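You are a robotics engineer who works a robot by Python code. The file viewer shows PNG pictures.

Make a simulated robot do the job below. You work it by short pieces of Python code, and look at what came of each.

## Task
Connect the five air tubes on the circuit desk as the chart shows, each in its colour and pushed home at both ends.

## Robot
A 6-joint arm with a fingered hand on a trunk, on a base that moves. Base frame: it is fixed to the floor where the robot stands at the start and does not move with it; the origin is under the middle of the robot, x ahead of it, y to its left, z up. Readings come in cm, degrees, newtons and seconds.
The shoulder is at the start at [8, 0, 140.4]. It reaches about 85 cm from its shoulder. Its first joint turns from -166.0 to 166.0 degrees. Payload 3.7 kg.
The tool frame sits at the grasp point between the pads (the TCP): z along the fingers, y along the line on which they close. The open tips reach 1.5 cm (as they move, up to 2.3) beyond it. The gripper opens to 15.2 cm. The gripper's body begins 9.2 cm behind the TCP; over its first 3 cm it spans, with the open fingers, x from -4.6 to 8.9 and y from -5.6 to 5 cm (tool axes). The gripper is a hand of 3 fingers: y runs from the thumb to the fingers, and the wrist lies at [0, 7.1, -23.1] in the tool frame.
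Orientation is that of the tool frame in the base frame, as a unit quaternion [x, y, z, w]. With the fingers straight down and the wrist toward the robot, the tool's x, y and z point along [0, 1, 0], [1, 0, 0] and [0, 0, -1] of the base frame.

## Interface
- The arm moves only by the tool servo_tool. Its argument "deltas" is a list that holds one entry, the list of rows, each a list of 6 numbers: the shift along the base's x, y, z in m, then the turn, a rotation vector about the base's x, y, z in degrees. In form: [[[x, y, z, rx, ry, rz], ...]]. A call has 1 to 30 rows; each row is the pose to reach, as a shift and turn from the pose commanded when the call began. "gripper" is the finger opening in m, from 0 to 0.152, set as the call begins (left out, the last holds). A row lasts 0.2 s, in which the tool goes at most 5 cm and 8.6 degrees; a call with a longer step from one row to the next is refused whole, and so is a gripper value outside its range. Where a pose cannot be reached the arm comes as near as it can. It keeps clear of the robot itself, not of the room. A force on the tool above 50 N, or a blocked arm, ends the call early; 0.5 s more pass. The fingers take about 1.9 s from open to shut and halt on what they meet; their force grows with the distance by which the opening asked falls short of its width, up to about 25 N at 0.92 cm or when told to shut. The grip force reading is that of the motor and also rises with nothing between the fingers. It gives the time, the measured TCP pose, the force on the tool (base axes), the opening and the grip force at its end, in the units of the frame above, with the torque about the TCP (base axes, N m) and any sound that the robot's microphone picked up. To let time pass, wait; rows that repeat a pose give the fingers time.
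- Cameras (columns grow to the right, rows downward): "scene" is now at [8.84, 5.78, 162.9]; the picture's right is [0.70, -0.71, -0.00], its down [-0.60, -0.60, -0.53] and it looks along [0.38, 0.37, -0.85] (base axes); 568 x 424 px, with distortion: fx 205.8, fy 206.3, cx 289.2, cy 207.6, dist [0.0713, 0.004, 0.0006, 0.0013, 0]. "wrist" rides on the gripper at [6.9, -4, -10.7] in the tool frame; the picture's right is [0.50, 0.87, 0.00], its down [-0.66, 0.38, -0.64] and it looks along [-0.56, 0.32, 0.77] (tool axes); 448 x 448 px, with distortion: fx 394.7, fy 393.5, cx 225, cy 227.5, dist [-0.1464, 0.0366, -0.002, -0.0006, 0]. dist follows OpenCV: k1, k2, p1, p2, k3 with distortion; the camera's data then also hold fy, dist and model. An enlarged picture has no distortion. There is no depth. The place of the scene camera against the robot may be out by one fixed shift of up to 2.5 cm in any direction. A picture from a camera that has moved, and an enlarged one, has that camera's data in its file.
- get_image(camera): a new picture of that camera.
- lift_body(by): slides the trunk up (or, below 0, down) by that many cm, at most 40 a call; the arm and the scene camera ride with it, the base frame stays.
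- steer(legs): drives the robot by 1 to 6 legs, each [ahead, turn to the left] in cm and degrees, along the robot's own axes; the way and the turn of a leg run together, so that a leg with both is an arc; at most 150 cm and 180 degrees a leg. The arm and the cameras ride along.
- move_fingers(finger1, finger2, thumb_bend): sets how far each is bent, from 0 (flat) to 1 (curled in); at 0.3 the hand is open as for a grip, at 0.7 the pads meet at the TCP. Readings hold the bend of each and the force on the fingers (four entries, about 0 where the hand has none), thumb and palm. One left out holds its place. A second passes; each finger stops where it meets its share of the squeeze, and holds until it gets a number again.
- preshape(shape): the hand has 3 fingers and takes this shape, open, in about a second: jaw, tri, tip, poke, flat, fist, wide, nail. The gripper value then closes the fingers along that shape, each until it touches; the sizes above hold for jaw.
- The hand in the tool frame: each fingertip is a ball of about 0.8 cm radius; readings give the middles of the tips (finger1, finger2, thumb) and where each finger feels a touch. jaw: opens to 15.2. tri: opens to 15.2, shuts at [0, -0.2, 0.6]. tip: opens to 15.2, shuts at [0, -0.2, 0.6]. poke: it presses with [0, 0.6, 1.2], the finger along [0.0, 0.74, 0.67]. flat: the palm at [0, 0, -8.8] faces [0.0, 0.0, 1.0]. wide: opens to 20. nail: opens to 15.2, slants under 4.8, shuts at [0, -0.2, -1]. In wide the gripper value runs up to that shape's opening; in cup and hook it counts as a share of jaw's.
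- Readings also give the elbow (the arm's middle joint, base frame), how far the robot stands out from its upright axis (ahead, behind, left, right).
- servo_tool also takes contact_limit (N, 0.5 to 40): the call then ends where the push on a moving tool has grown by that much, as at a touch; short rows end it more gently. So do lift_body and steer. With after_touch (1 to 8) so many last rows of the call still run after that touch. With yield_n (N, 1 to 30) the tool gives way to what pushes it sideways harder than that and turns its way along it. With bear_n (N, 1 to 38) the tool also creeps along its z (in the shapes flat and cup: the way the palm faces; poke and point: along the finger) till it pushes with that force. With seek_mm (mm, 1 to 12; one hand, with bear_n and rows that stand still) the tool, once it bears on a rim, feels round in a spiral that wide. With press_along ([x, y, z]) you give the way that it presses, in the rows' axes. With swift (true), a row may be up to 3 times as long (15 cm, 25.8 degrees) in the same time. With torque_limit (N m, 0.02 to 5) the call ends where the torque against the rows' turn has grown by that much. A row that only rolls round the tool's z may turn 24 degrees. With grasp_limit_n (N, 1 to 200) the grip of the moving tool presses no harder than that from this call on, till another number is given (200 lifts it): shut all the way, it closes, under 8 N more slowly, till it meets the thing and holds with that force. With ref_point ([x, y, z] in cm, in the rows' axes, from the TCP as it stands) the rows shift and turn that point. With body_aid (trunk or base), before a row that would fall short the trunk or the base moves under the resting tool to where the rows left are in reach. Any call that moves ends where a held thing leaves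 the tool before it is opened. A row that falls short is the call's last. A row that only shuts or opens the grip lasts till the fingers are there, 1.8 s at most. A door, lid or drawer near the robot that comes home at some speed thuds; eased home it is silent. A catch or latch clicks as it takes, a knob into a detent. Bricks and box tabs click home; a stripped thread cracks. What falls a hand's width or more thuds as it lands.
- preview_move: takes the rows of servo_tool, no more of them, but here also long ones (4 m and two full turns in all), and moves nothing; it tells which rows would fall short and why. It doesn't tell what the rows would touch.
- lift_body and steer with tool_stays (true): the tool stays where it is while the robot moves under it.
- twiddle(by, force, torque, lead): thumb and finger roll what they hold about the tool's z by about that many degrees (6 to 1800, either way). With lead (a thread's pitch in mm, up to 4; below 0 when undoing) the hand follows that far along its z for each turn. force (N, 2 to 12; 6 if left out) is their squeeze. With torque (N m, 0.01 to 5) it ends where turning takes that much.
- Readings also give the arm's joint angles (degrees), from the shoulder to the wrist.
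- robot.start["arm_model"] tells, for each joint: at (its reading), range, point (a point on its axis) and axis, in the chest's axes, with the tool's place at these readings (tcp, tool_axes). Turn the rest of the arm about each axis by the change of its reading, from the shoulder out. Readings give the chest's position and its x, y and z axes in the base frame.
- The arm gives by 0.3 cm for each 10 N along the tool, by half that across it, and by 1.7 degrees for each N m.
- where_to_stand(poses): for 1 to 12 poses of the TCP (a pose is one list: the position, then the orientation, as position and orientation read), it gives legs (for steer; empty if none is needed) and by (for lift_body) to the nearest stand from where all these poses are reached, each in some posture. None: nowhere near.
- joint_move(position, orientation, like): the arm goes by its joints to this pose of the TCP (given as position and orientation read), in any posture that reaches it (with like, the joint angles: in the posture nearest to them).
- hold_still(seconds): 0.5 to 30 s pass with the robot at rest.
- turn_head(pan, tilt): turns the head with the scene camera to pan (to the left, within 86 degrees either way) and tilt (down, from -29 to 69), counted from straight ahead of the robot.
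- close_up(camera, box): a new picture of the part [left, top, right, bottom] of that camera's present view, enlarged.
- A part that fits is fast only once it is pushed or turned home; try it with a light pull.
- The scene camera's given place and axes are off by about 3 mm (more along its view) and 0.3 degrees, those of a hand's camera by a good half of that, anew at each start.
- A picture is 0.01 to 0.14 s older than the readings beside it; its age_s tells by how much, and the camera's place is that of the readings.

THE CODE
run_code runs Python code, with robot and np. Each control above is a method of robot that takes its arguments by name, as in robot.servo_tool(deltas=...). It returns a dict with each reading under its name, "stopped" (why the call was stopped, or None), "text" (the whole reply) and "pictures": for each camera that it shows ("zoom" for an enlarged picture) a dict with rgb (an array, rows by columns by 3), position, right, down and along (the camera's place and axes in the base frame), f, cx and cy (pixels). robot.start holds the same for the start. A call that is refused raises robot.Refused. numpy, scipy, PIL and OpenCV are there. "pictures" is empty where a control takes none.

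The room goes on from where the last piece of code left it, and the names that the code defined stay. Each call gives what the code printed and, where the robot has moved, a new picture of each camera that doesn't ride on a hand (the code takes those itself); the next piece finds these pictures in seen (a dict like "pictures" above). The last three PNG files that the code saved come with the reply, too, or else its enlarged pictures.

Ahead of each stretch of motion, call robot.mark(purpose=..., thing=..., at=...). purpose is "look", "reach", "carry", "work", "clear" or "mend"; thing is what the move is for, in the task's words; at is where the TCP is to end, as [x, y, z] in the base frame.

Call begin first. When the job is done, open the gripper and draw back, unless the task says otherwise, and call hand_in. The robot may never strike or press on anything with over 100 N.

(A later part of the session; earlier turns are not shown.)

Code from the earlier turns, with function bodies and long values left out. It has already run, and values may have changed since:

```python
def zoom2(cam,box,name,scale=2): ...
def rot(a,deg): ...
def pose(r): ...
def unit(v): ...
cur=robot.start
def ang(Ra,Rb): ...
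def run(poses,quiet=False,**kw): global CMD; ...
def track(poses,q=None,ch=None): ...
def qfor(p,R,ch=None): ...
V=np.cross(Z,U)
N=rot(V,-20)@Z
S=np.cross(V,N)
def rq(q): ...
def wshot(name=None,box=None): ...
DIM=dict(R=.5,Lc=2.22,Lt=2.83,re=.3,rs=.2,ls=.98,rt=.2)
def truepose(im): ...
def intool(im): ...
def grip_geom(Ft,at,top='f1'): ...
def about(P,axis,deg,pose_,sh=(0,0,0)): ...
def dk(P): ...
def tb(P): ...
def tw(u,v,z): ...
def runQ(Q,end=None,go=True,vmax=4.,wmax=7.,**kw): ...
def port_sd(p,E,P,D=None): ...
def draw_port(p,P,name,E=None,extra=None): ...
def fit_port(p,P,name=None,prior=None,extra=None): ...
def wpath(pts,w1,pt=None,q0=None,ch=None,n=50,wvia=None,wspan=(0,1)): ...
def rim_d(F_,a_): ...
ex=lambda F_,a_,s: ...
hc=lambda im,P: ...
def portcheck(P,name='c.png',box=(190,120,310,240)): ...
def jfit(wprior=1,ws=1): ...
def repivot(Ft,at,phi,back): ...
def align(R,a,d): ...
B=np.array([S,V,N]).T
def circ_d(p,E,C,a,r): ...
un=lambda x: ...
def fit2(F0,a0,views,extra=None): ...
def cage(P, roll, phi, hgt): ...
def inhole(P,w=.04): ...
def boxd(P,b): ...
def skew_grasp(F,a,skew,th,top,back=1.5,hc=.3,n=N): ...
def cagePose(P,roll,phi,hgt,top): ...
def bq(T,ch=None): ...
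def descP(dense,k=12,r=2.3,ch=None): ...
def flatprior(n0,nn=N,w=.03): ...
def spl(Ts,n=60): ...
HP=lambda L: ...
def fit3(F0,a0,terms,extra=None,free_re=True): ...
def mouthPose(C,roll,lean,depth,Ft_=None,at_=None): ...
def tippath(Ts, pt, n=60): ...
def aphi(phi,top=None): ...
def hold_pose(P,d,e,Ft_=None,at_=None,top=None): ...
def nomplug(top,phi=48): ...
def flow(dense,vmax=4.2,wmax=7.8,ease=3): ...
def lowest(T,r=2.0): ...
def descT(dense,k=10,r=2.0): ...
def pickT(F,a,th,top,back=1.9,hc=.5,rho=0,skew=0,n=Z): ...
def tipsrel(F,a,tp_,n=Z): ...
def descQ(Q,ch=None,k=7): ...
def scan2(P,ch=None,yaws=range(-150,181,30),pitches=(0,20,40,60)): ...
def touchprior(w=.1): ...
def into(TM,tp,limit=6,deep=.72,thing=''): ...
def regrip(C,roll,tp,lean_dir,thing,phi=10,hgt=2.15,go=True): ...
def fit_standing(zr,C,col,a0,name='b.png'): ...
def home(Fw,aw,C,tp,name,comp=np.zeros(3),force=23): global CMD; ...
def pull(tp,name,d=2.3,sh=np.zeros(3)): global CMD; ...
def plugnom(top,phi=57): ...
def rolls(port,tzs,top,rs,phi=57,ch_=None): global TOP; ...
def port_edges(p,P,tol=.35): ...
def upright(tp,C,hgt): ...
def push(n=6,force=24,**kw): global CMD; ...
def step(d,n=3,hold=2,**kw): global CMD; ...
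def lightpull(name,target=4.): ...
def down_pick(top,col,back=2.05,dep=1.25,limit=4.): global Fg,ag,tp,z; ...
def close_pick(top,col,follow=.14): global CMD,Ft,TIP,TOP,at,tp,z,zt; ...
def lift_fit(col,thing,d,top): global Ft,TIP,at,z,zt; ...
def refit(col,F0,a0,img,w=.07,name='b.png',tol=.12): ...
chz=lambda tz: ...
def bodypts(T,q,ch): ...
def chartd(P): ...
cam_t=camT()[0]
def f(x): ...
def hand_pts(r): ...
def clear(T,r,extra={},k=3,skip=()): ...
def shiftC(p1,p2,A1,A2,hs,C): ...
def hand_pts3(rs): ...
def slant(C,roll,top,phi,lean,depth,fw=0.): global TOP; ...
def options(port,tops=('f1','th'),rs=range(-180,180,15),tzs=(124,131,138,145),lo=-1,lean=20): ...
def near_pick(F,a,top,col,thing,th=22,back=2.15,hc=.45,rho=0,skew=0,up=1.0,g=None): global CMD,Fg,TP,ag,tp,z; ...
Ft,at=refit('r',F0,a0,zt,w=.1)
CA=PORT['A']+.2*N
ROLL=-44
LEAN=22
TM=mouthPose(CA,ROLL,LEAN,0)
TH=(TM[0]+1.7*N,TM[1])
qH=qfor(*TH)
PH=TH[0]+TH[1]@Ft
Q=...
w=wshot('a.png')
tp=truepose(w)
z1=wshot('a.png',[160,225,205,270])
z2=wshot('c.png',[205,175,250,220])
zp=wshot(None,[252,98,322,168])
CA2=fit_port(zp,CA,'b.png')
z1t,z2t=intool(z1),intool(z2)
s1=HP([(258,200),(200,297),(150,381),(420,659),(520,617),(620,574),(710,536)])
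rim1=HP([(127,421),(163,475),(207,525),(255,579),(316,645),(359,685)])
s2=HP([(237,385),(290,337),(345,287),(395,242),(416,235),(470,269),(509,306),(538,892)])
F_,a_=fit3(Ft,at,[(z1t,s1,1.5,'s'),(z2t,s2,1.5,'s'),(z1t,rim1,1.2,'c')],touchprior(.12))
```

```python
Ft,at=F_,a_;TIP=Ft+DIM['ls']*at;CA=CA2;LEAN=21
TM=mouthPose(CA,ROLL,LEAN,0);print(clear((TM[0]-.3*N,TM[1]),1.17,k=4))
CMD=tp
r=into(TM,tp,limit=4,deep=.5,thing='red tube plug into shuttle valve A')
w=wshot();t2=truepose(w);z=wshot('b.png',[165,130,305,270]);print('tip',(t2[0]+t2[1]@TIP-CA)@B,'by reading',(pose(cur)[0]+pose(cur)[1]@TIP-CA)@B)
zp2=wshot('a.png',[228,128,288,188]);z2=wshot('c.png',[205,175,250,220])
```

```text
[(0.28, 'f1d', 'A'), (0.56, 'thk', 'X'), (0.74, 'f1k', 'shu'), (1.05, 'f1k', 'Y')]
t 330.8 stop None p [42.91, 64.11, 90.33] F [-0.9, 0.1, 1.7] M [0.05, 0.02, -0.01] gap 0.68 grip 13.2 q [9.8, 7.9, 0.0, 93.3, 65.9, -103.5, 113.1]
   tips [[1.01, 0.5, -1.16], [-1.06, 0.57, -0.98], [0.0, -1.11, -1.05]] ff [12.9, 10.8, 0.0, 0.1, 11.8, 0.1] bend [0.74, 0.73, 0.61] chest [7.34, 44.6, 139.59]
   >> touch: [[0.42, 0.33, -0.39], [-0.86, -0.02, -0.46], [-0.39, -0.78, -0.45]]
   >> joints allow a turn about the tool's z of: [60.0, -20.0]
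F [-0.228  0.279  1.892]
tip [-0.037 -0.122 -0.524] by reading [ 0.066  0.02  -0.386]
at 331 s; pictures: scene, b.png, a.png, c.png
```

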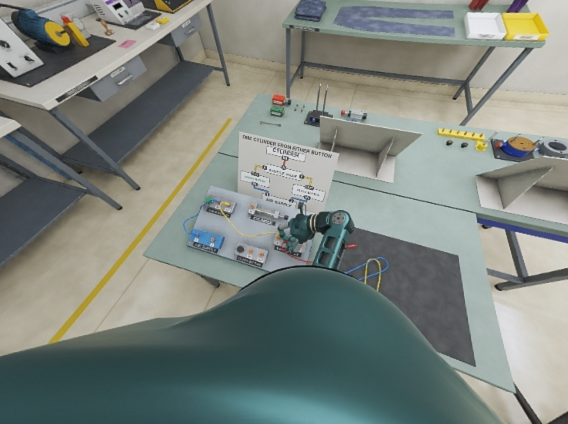

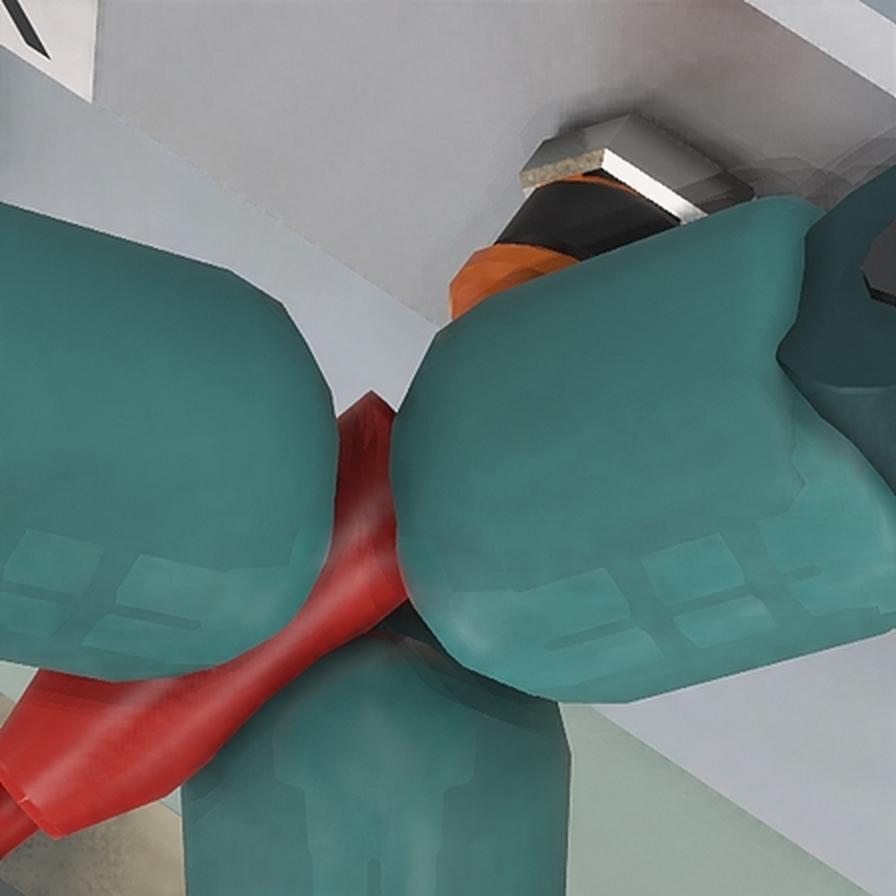

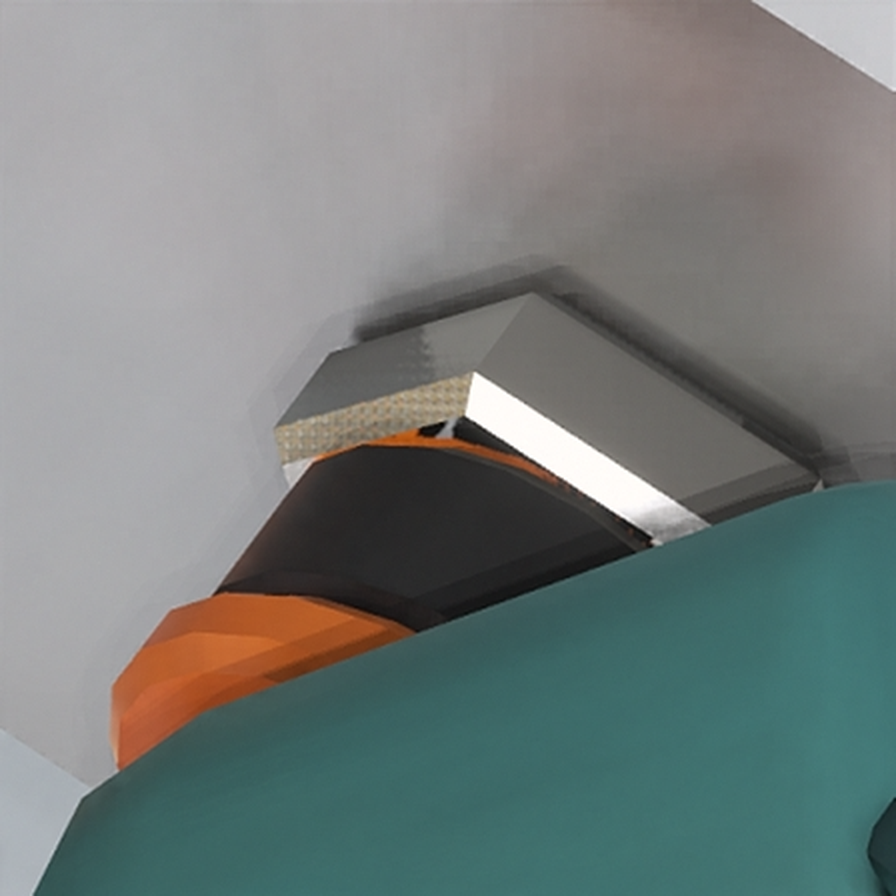

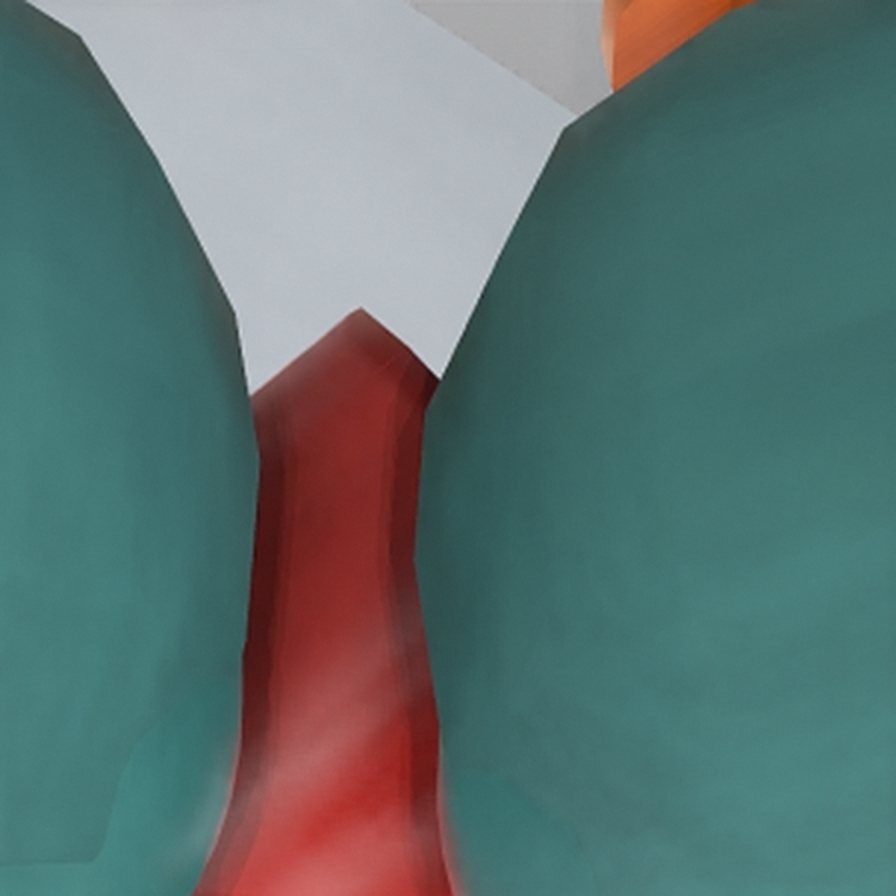

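```python
z1=wshot('a.png',[152,228,197,273])
dC=shiftC(zp,zp2,[(347,170),(529,108),(303,231),(483,174),(474,210),(311,261),(761,262),(226,374)],[(330,353),(534,292),(275,429),(473,372),(465,415),(284,464),(820,478),(174,609)],[-1.3,-1.3,-.98,-.98,-.88,-.88,-1.3,-.19],CA)
```

```text
[ 0.1 -0.1 -0.4 -1.3 -0.2 -0.2  0.7  0.9  0.2  0.5  0.3  0.9 -0.2 -0.6 -0.5 -0.2 -0.5 -0.6  0.2 -0.3  0.3  0.6 -0.7  2.5  0.6 -1.1 -1.2] shift [-0.004 -0.148 -0.149]
at 331 s; pictures: a.png
```

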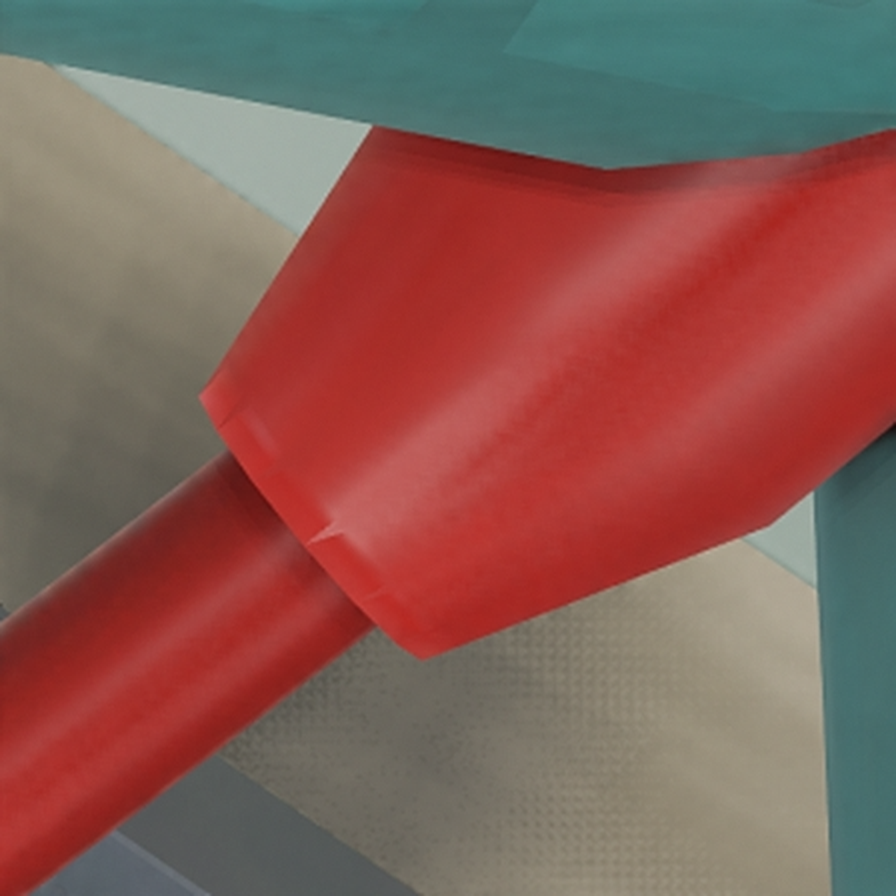

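```python
z1t,z2t=intool(z1),intool(z2)
s1=HP([(372,127),(298,241),(225,357),(480,638),(580,600),(680,560),(770,524)]);rim1=HP([(198,397),(230,450),(268,497),(312,555),(372,621),(422,660)])
s2=HP([(251,396),(295,359),(345,317),(362,307),(405,343),(440,379)])
F_,a_=fit3(Ft,at,[(z1t,s1,1.5,'s'),(z2t,s2,1.5,'s'),(z1t,rim1,1.2,'c')],touchprior(.12));grip_geom(F_,a_,'f1')
tn=(t2[0]-dC,t2[1]);tipw=tn[0]+tn[1]@(F_+DIM['ls']*a_);print('tip (raw fit)',(tipw-CA)@B,'axis',tn[1]@a_@B,'ray',unit(tipw-zp2['position'])@B)
print(clear(tn,1.1,k=4),(tn[0]+tn[1]@np.array(cur['fingertips'][0])-CA)@B)
```

```text
[-0.1  0.1 -0.3 -0.1  0.3  0.  -0.2 -0.9 -0.6  1.3  5.2 -0.6 -0.7  2.1  0.3 -1.3 -0.4  0.1  0.3  0.4 -0.1 -0.5  0.6  0.1] sd [0.002 0.047 0.023 0.017 0.008]
plug in tool [ 0.32   0.074 -0.134] [0.798 0.433 0.419] phi 65.3 lat -0.10 yaw -1.4
   f1 (fwd,lat,up) [ 0.306 -0.035  1.271]
   f2 (fwd,lat,up) [-1.241  1.069  0.428]
   th (fwd,lat,up) [-1.151 -0.916  0.421]
   touch f1 [0.084 0.157 0.331]
   touch f2 [-1.119  0.489 -0.126]
   touch th [-1.068 -0.402 -0.17 ]
tip (raw fit) [-0.004 -0.016 -0.18 ] axis [ 0.31  -0.29  -0.905] ray [-0.878  0.084 -0.471]
[(0.19, 'f1d', 'A'), (0.51, 'thk', 'X'), (0.72, 'f1k', 'shu'), (1.05, 'f1k', 'Y')] [ 0.639 -0.608  0.951]
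at 331 s; pictures: none, as the robot has not moved
```

```python
def pivot(tn,C,tilt_to=30,extra=.22,back=1.05,n=8,go=True,droll=0,force=2.5,lean_to=2):
    global CMD
    a_w=tn[1]@at;zw=tn[1][:,2];e_=unit(-(zw-(zw@N)*N));latw=np.cross(N,e_);tilt=np.degrees(np.arccos(-zw@N))
    sg=1 if (rot(latw,5)@zw)@-N>zw@-N else -1
    Pt=Ft-back*at;P0_=tn[0]+tn[1]@Pt;L=back+DIM['ls'];e2_=rot(N,droll)@e_
    P1=C+(L-.3)*N+(extra-np.radians(lean_to)*L)*e2_;print('pivot point from',(P0_-C)@B,'to',(P1-C)@B,'tilt',tilt)
    Ts=[]
    for i in range(1,n+1):
        f_=i/n;g=f_*f_*(3-2*f_)*.5+.5*f_
        R=rot(N,droll*g)@rot(latw,sg*(tilt-tilt_to)*g)@tn[1];Ts.append((P0_+(P1-P0_)*min(1,g*1.15+.08)-R@Pt,R))
    print([rq(q_) for q_ in track(Ts)[[0,-1]]],[clear(T,1.0,k=3) for T in Ts[1::3]])
    if not go: return Ts
    CMD=tn;r=run(Ts+[Ts[-1]],bear_n=force,press_along=[float(x) for x in -N]);print('F',np.array(cur['wrist_force'])@B);return Ts
Ft,at=F_,a_;TIP=Ft+DIM['ls']*at
Ts=pivot(tn,CA,tilt_to=30,extra=.22,back=1.1)
w=wshot('a.png');t5=truepose(w);z=wshot('b.png',[160,140,300,280]);z2=wshot('c.png',[200,150,260,210]);print('vs plan',(t5[0]-Ts[-1][0])@B,ang(t5[1],Ts[-1][1]))
```

```text
pivot point from [-0.643  0.581  1.684] to [ 0.114 -0.095  1.759] tilt 40.15464736975761
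[(10, 7, 95, 65, -103, 113), (8, 4, 104, 60, -100, 112)] [[(0.4, 'f1t', 'A'), (0.72, 'thk', 'X'), (0.95, 'f1k', 'shu')], [(0.67, 'f1t', 'A'), (1.03, 'thk', 'X'), (1.16, 'f1k', 'Y')], [(0.85, 'f1t', 'A'), (1.02, 'thk', 'X'), (1.34, 'f1k', 'Y')]]
t 332.9 stop None p [43.53, 63.73, 90.28] F [-6.4, 5.9, 1.8] M [0.06, 0.06, 0.03] gap 0.44 grip 13.3 q [7.9, 4.2, 0.0, 102.3, 59.5, -100.1, 111.9]
   tips [[0.73, 0.4, -0.96], [-1.06, 0.57, -0.98], [0.0, -1.11, -1.05]] ff [8.1, 15.9, 0.0, 0.0, 15.9, 0.1] bend [0.75, 0.73, 0.61] chest [6.95, 44.69, 139.79]
   >> touch: [[0.17, 0.22, -0.24], [-0.91, -0.04, -0.36], [-0.36, -0.68, -0.49]]
   >> joints allow a turn about the tool's z of: [60.0, -20.0]
F [-4.158  7.068  3.429]
vs plan [-0.308  0.393 -0.279] 0.6372733408091629
at 333 s; pictures: scene, a.png, b.png, c.png
```

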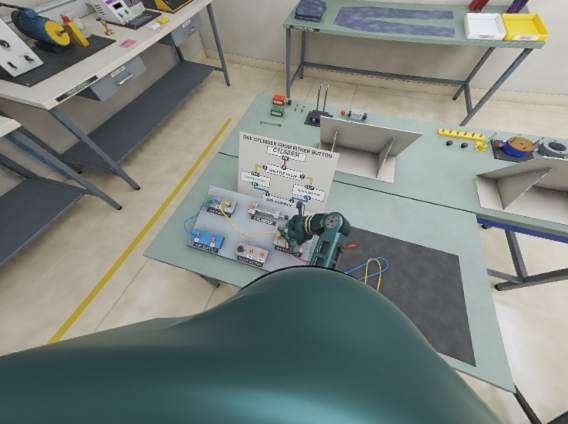

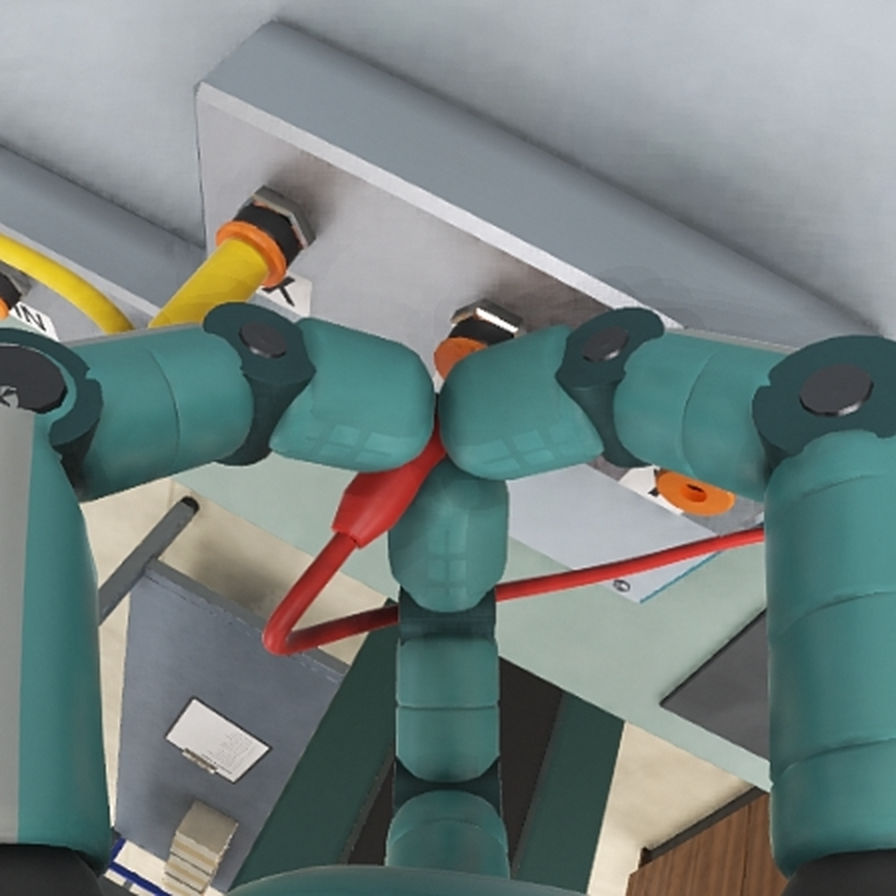

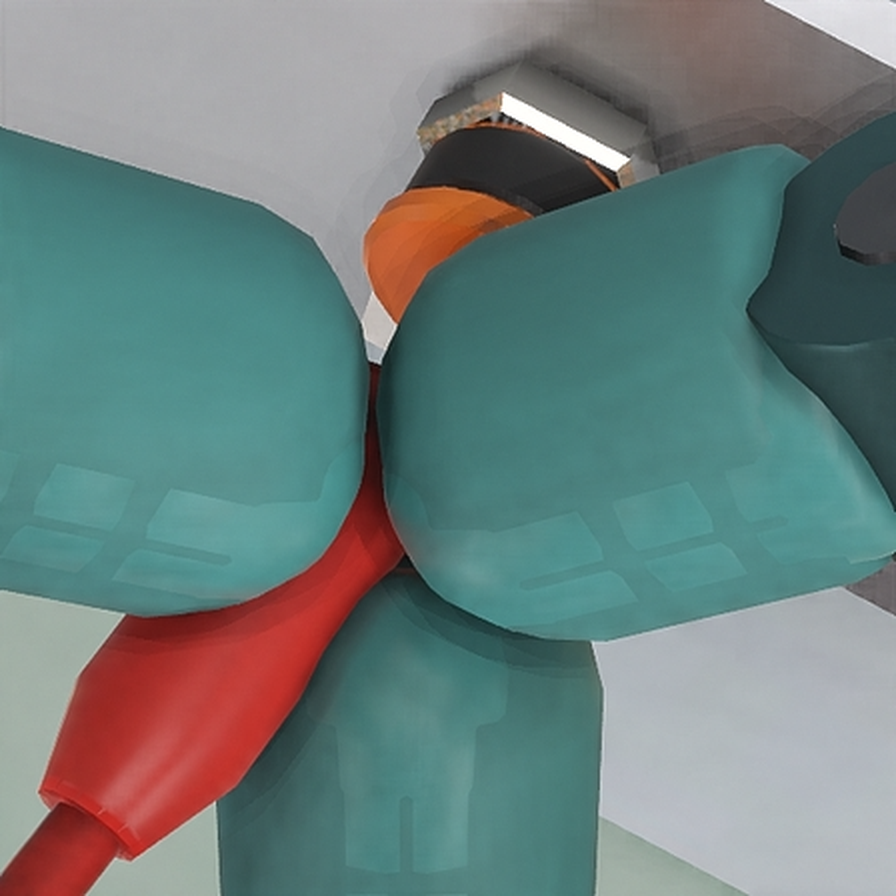

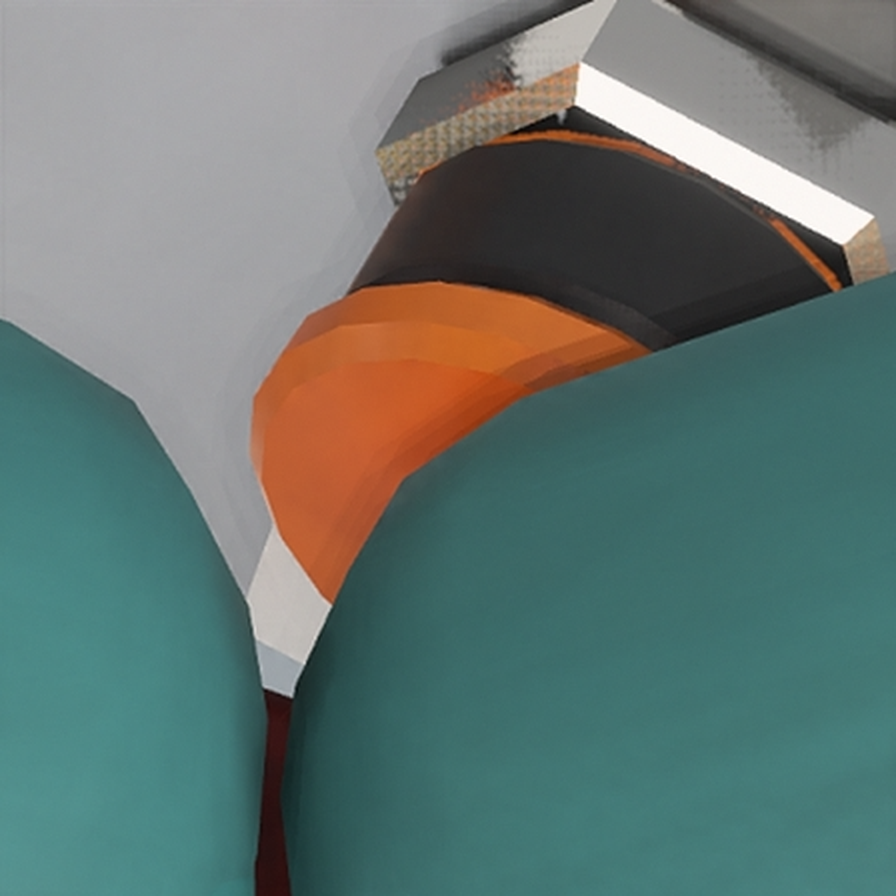

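```python
z1=wshot('a.png',[160,228,210,278])
dC=shiftC(zp,z2,[(347,170),(303,231),(483,174),(474,210),(719,329),(691,351),(226,374)],[(421,78),(375,153),(581,63),(575,105),(874,217),(843,246),(307,317)],[-1.3,-.98,-.98,-.88,-.98,-.88,-.19],CA)
```

```text
[-0.9  0.5  0.8  0.  -0.4  0.1 -0.1 -0.  -0.   0.1  1.1 -0.1 -0.2 -0.6 -1.9  0.2 -0.4 -0.  -0.2  0.6  0.9  0.4  0.8 -1.2] shift [ 0.011  0.081 -0.155]
at 333 s; pictures: a.png
```

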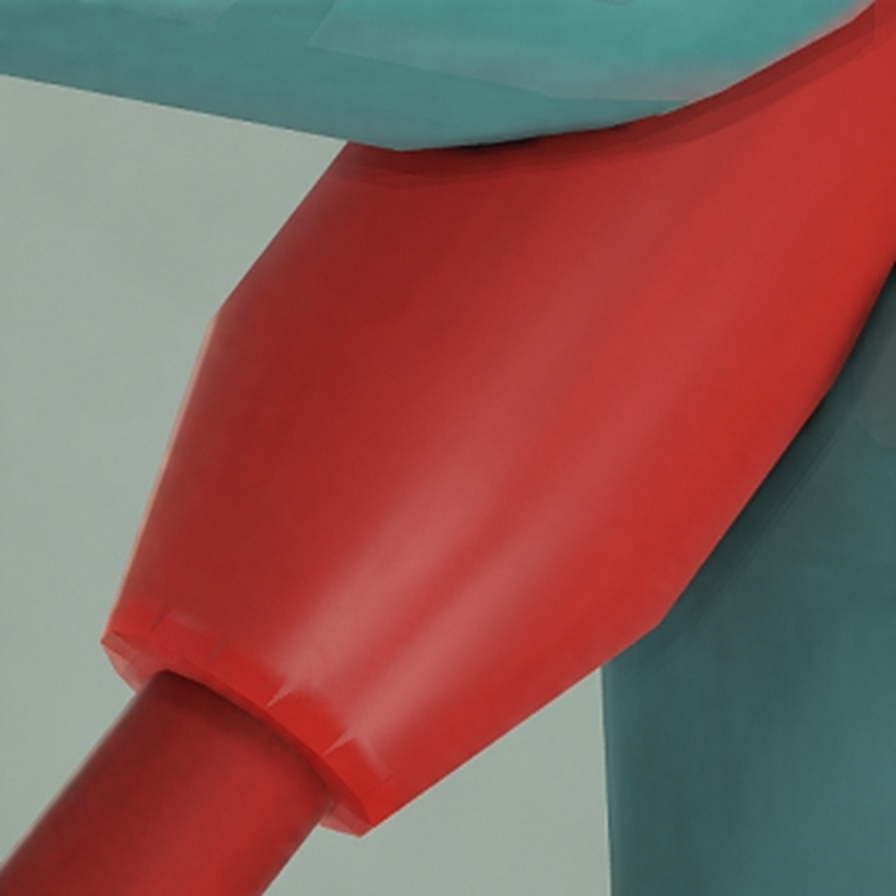

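```python
z1t,z2t=intool(z1),intool(z2)
s1=HP([(348,143),(282,230),(214,316),(160,480),(113,610),(100,641),(360,837),(460,766),(560,696),(660,625),(740,515)])
rim1=HP([(102,640),(150,640),(207,664),(267,706),(324,755),(365,800)])
s2=HP([(265,689),(292,699)])
C5=CA+dC
Fa,aa=fit3(Ft-.2*at,aphi(45,'f1'),[(z1t,s1,1.5,'s'),(z2t,s2,1.5,'s'),(z1t,rim1,3,'c')],lambda F_,a_:inhole(C5,.06)(t5[0]+t5[1]@F_,t5[1]@a_));grip_geom(Fa,aa,'f1')
print('tip',(t5[0]+t5[1]@(Fa+DIM['ls']*aa)-C5)@B,'axis',t5[1]@aa@B);draw_port(z,C5,'a.png',None,(t5[0]+t5[1]@Fa,t5[1]@aa))
tn=(t5[0]-dC,t5[1]);print(clear(tn,.85,k=4),(tn[0]+tn[1]@np.array(cur['fingertips'][0])-CA)@B)
```

```text
[-0.3 -0.7  0.6 -0.6 -0.2  1.4  0.8 -0.8 -0.5  0.2  0.   0.2  0.2  0.2 -0.4  0.5  0.4  0.2  0.3  0.1 -0.7  0.6 -0.9] sd [0.017 0.038 0.016 0.017 0.01 ]
plug in tool [-0.066 -0.111  0.03 ] [0.573 0.305 0.761] phi 40.4 lat -0.06 yaw -1.3
   f1 (fwd,lat,up) [-0.142  0.015  1.362]
   f2 (fwd,lat,up) [-1.13   1.056  0.279]
   th (fwd,lat,up) [-1.088 -0.93   0.346]
   touch f1 [0.031 0.16  0.46 ]
   touch f2 [-0.758  0.472 -0.267]
   touch th [-0.737 -0.361 -0.08 ]
tip [ 0.028 -0.047 -0.134] axis [ 0.121 -0.125 -0.985]
[(0.63, 'f1t', 'A'), (0.73, 'thk', 'X'), (1.19, 'f1k', 'Y'), (1.49, 'f1k', 'shu')] [ 0.864 -0.837  1.186]
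at 333 s; pictures: a.png
```

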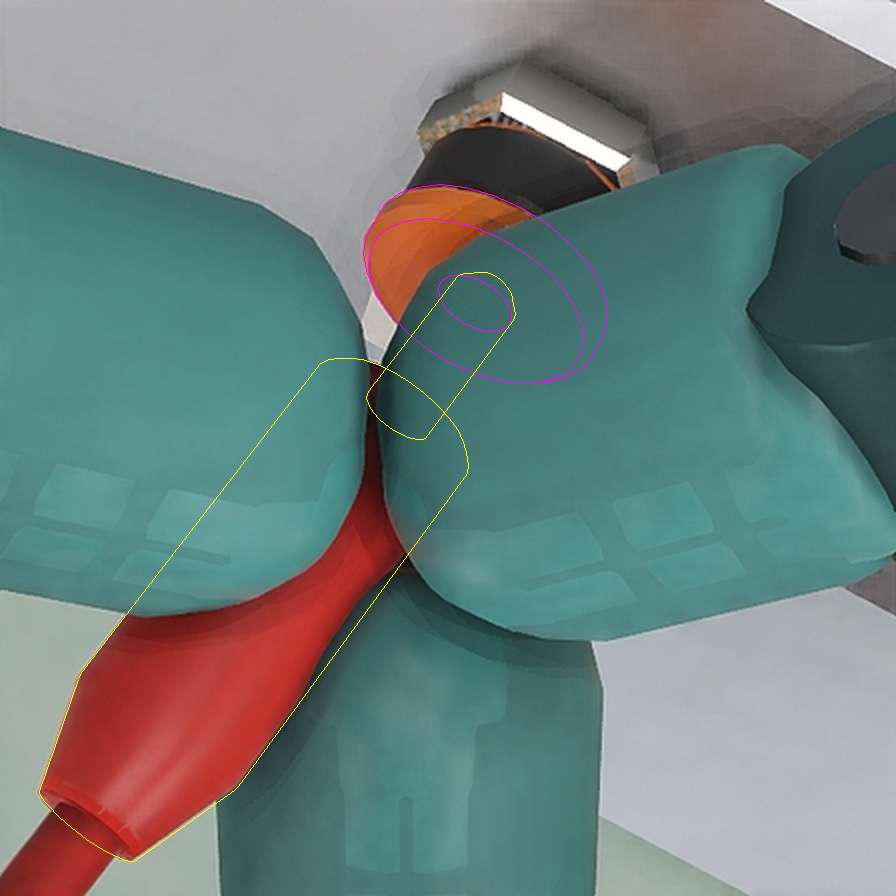

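```python
Ft,at=Fa,aa;TIP=Ft+DIM['ls']*at
Fl=np.array([-4.2,7.0,0]);un_=B@Fl/np.linalg.norm(Fl)*.42
zw=tn[1][:,2];e_=unit(-(zw-(zw@N)*N));latw=np.cross(N,e_);sg=1 if (rot(latw,5)@zw)@-N>zw@-N else -1
Ts=[]
for f_ in (.35,.7,1,1,1,1):
    T=about(CA-.1*N,latw,-sg*6*f_,tn);Ts.append((T[0]+un_*f_,T[1]))
print(clear((Ts[-1][0]-.35*N,Ts[-1][1]),.85,k=4))
CMD=tn
r=run(Ts,bear_n=7,press_along=[float(x) for x in -N])
print('F',np.array(cur['wrist_force'])@B)
w=wshot();t6=truepose(w);z=wshot('b.png',[160,140,300,280]);z2=wshot('c.png',[205,150,265,210]);z1=wshot('a.png',[155,228,205,278])
```

```text
[(0.14, 'f1t', 'A'), (0.54, 'thk', 'X'), (0.77, 'f1k', 'shu'), (1.21, 'f1k', 'Y')]
t 334.3 stop None p [43.53, 63.77, 90.32] F [-5.2, -0.4, 2.7] M [-0.03, 0.01, -0.01] gap 0.46 grip 13.1 q [9.1, 7.0, 0.0, 96.4, 62.8, -102.1, 112.6]
   tips [[0.72, 0.36, -0.99], [-1.06, 0.57, -0.98], [0.0, -1.11, -1.05]] ff [7.2, 14.1, 0.0, 0.0, 14.1, 0.1] bend [0.75, 0.73, 0.61] chest [6.93, 44.47, 139.75]
   >> mean force: [-5.28, 0.63, 2.67]
   >> touch: [[0.2, 0.05, -0.37], [-0.91, -0.03, -0.47], [-0.4, -0.66, -0.59]]
   >> joints allow a turn about the tool's z of: [60.0, -20.0]
F [-3.939  0.656  4.307]
at 334 s; pictures: scene, b.png, c.png, a.png
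```

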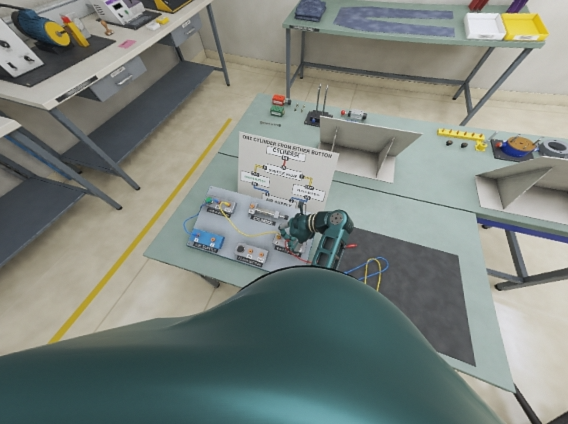

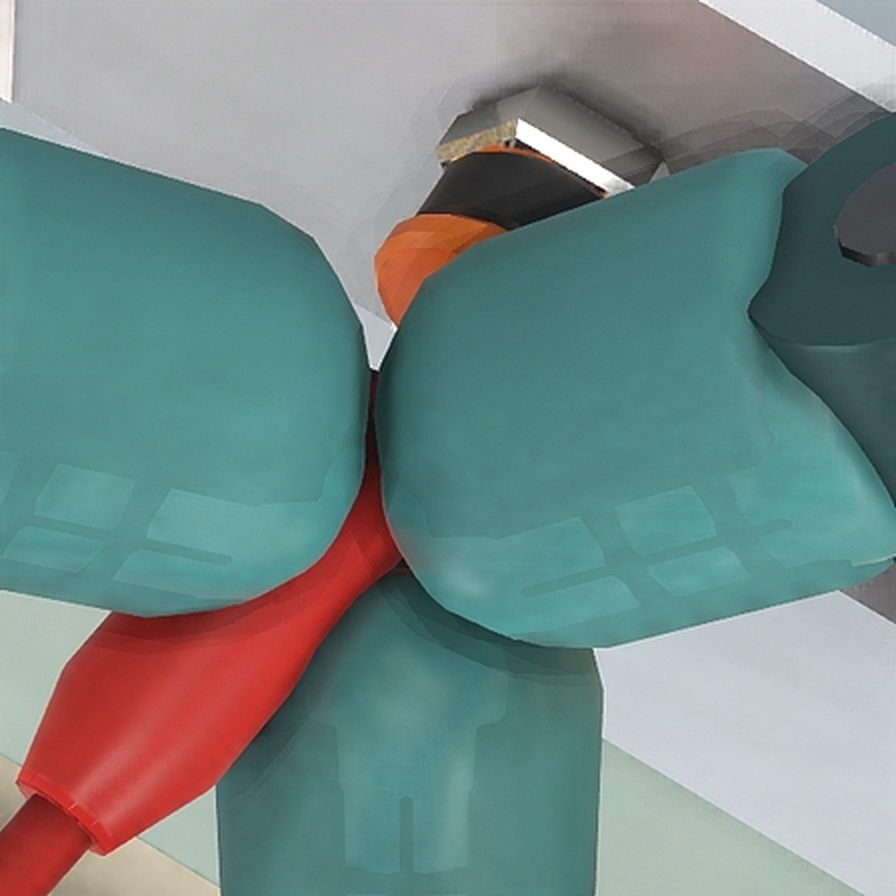

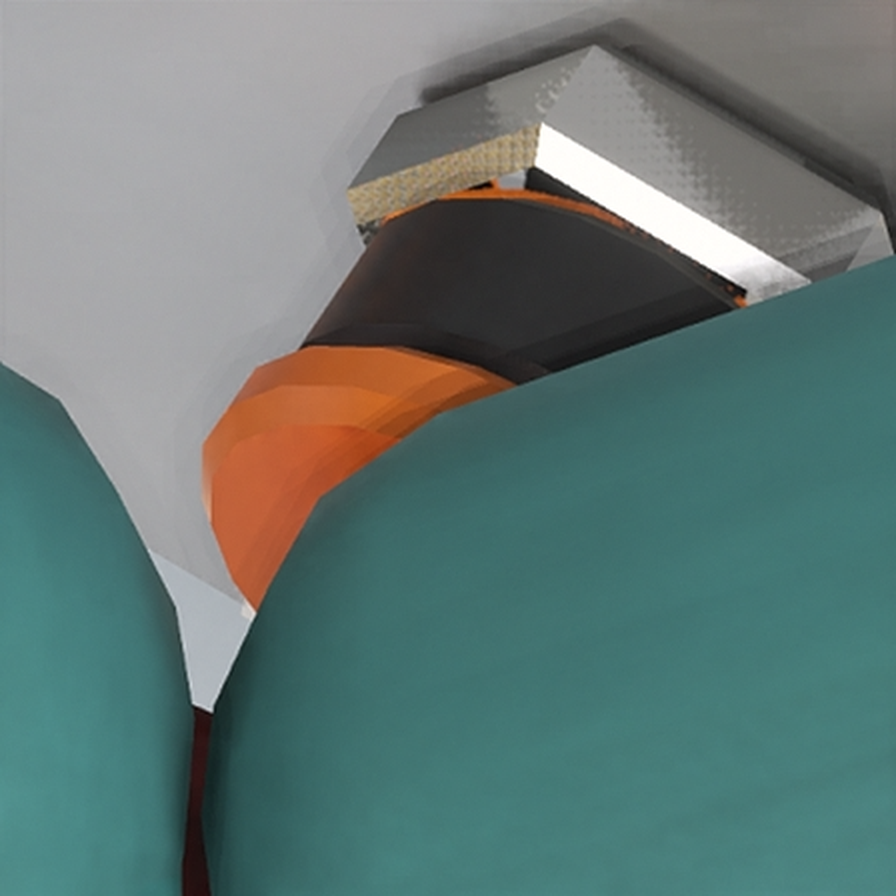

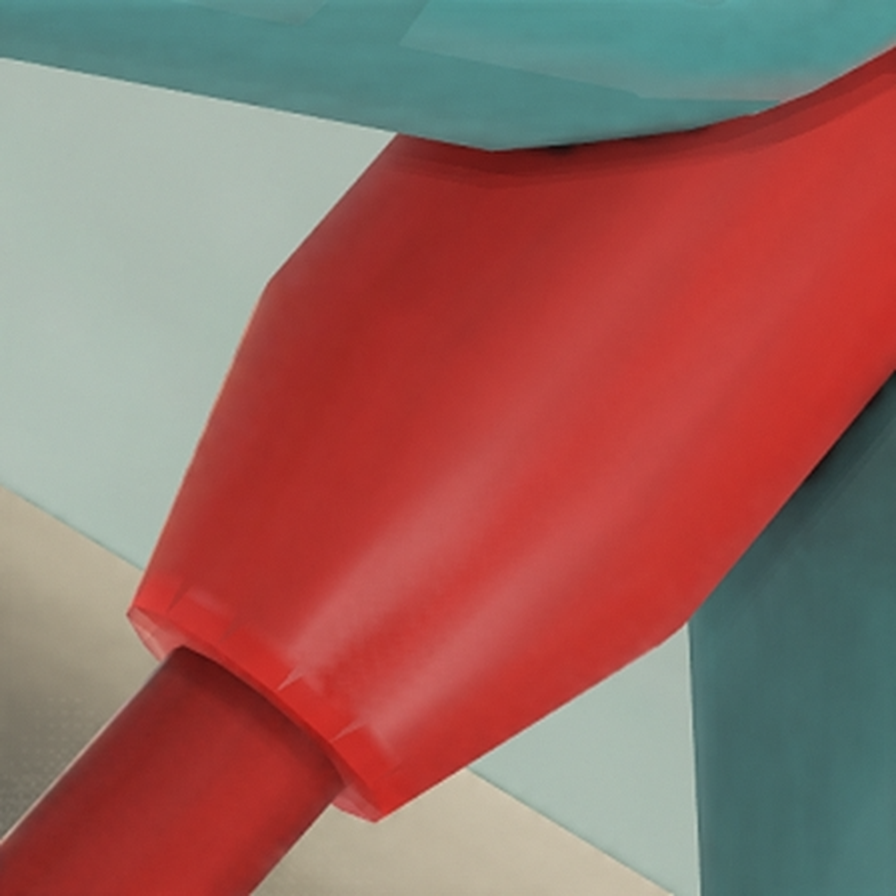

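```python
dC=shiftC(zp,z2,[(347,170),(303,231),(483,174),(474,210),(529,108),(761,262),(226,374)],[(397,115),(347,187),(541,123),(535,166),(595,44),(882,212),(255,369)],[-1.3,-.98,-.98,-.88,-1.3,-1.3,-.19],CA)
z1t,z2t=intool(z1),intool(z2)
s1=HP([(397,134),(332,210),(268,286),(205,440),(143,580),(127,612),(378,821),(470,768),(580,695),(686,626),(780,515)])
rim1=HP([(130,611),(170,617),(225,644),(280,690),(333,740),(380,792)])
s2=HP([(193,705),(212,713)])
C6=CA+dC
Fa,aa=fit3(Ft,at,[(z1t,s1,1.5,'s'),(z2t,s2,1.5,'s'),(z1t,rim1,3,'c')],lambda F_,a_:inhole(C6,.15)(t6[0]+t6[1]@F_,t6[1]@a_));grip_geom(Fa,aa,'f1')
print('tip',(t6[0]+t6[1]@(Fa+DIM['ls']*aa)-C6)@B,'axis',t6[1]@aa@B,'ray',unit(C6-z['position'])@B);draw_port(z,C6,'a.png',None,(t6[0]+t6[1]@Fa,t6[1]@aa))
tn=(t6[0]-dC,t6[1]);print(clear(tn,.85,k=4),(tn[0]+tn[1]@np.array(cur['fingertips'][0])-CA)@B)
```

```text
[ 0.4  0.4  0.4  2.3  0.3  0.5 -0.2 -0.2 -0.3 -1.1 -0.2 -0.7 -0.4 -0.1 -0.5  0.3 -0.2  0.3 -0.5 -0.3  1.4  1.  -0.2  0.1] shift [ 0.109 -0.054 -0.029]
[ 0.2 -0.1 -0.3 -0.9  0.   1.2 -0.   0.1 -0.9 -0.2  0.3  0.1 -0.1  0.1 -0.4  0.6  0.2 -0.   0.2  0.  -0.7 -0.5  0. ] sd [0.016 0.034 0.017 0.017 0.01 ]
plug in tool [-0.071 -0.096 -0.024] [0.594 0.35  0.725] phi 43.6 lat -0.05 yaw 0.3
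   f1 (fwd,lat,up) [-0.071  0.007  1.327]
   f2 (fwd,lat,up) [-1.047  1.079  0.273]
   th (fwd,lat,up) [-1.056 -0.905  0.389]
   touch f1 [-0.039 -0.006  0.461]
   touch f2 [-0.798  0.48  -0.198]
   touch th [-0.802 -0.319 -0.019]
tip [-0.062 -0.01  -0.3  ] axis [ 0.067 -0.124 -0.99 ] ray [-0.869  0.076 -0.488]
[(0.29, 'f1t', 'A'), (0.78, 'thk', 'X'), (0.95, 'f1k', 'shu'), (1.1, 'f1k', 'Y')] [ 0.848 -0.761  0.896]
at 334 s; pictures: a.png
```

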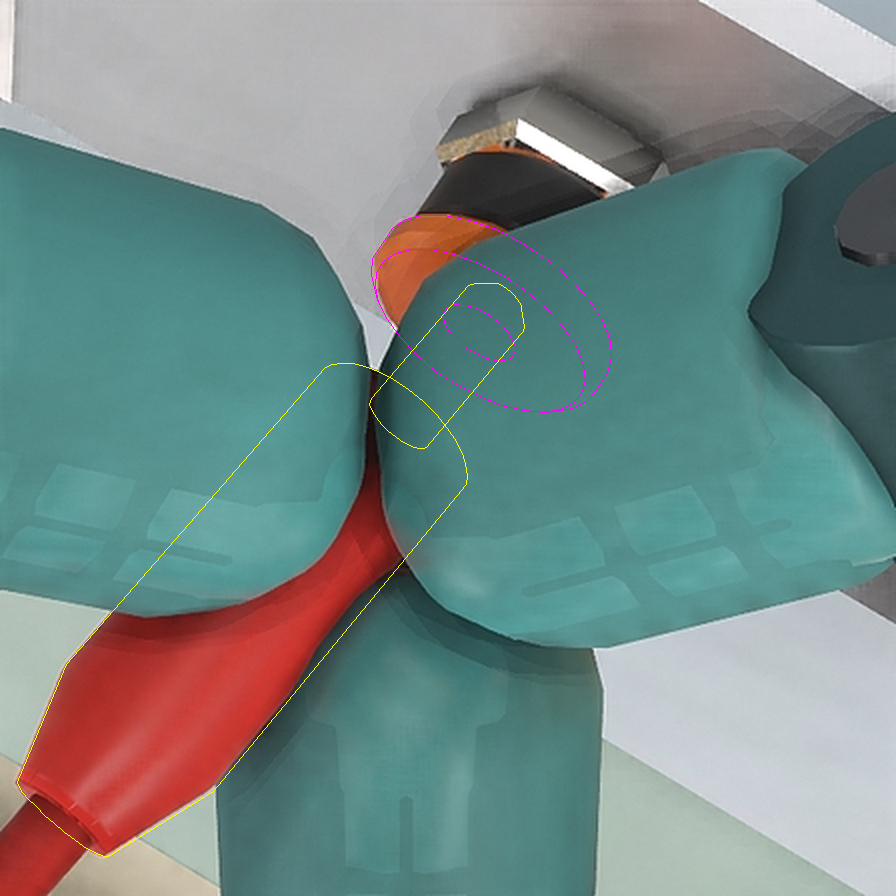

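```python
Ft,at=Fa+.07*unit(cam_t-Fa),aa;TIP=Ft+DIM['ls']*at
zw=tn[1][:,2];e_=unit(-(zw-(zw@N)*N));latw=np.cross(N,e_);sg=1 if (rot(latw,5)@zw)@-N>zw@-N else -1
Pt=Ft-.8*at;Pc=tn[0]+tn[1]@Pt;Ts=[]
for f_ in (.1,.28,.5,.72,.9,1,1):
    R=rot(latw,sg*11*f_)@tn[1];Ts.append((Pc+(-.04*S-.24*V)*f_-R@Pt,R))
print([clear(T,.85,k=3) for T in Ts[-1:]])
CMD=tn
r=run(Ts,bear_n=3.5,press_along=[float(x) for x in -N],grasp_limit_n=6)
print('F',np.array(cur['wrist_force'])@B)
w=wshot();t7=truepose(w);z=wshot('b.png',[160,140,300,280]);z2=wshot('c.png',[200,150,260,210]);z1=wshot('a.png',[160,228,210,278])
```

```text
[[(0.61, 'f1t', 'A'), (0.69, 'thk', 'X'), (1.12, 'f1k', 'Y')]]
t 336.2 stop None p [43.75, 63.57, 90.33] F [-3.1, 2.6, 4.2] M [0.0, 0.02, 0.05] gap 0.44 grip 6.1 q [6.5, 1.7, 0.0, 106.7, 56.0, -97.2, 110.6]
   tips [[0.61, 0.34, -1.28], [-1.07, 0.6, -0.96], [0.05, -1.22, -0.89]] ff [0.1, 9.0, 0.1, 0.0, 10.9, 0.0] bend [0.77, 0.73, 0.61] chest [6.95, 44.51, 139.75]
   >> touch: [-, [-0.87, 0.01, -0.56], [-0.35, -0.84, -0.43]]
   >> joints allow a turn about the tool's z of: [60.0, -30.0]
F [-0.925  3.171  4.806]
at 336 s; pictures: scene, b.png, c.png, a.png
```

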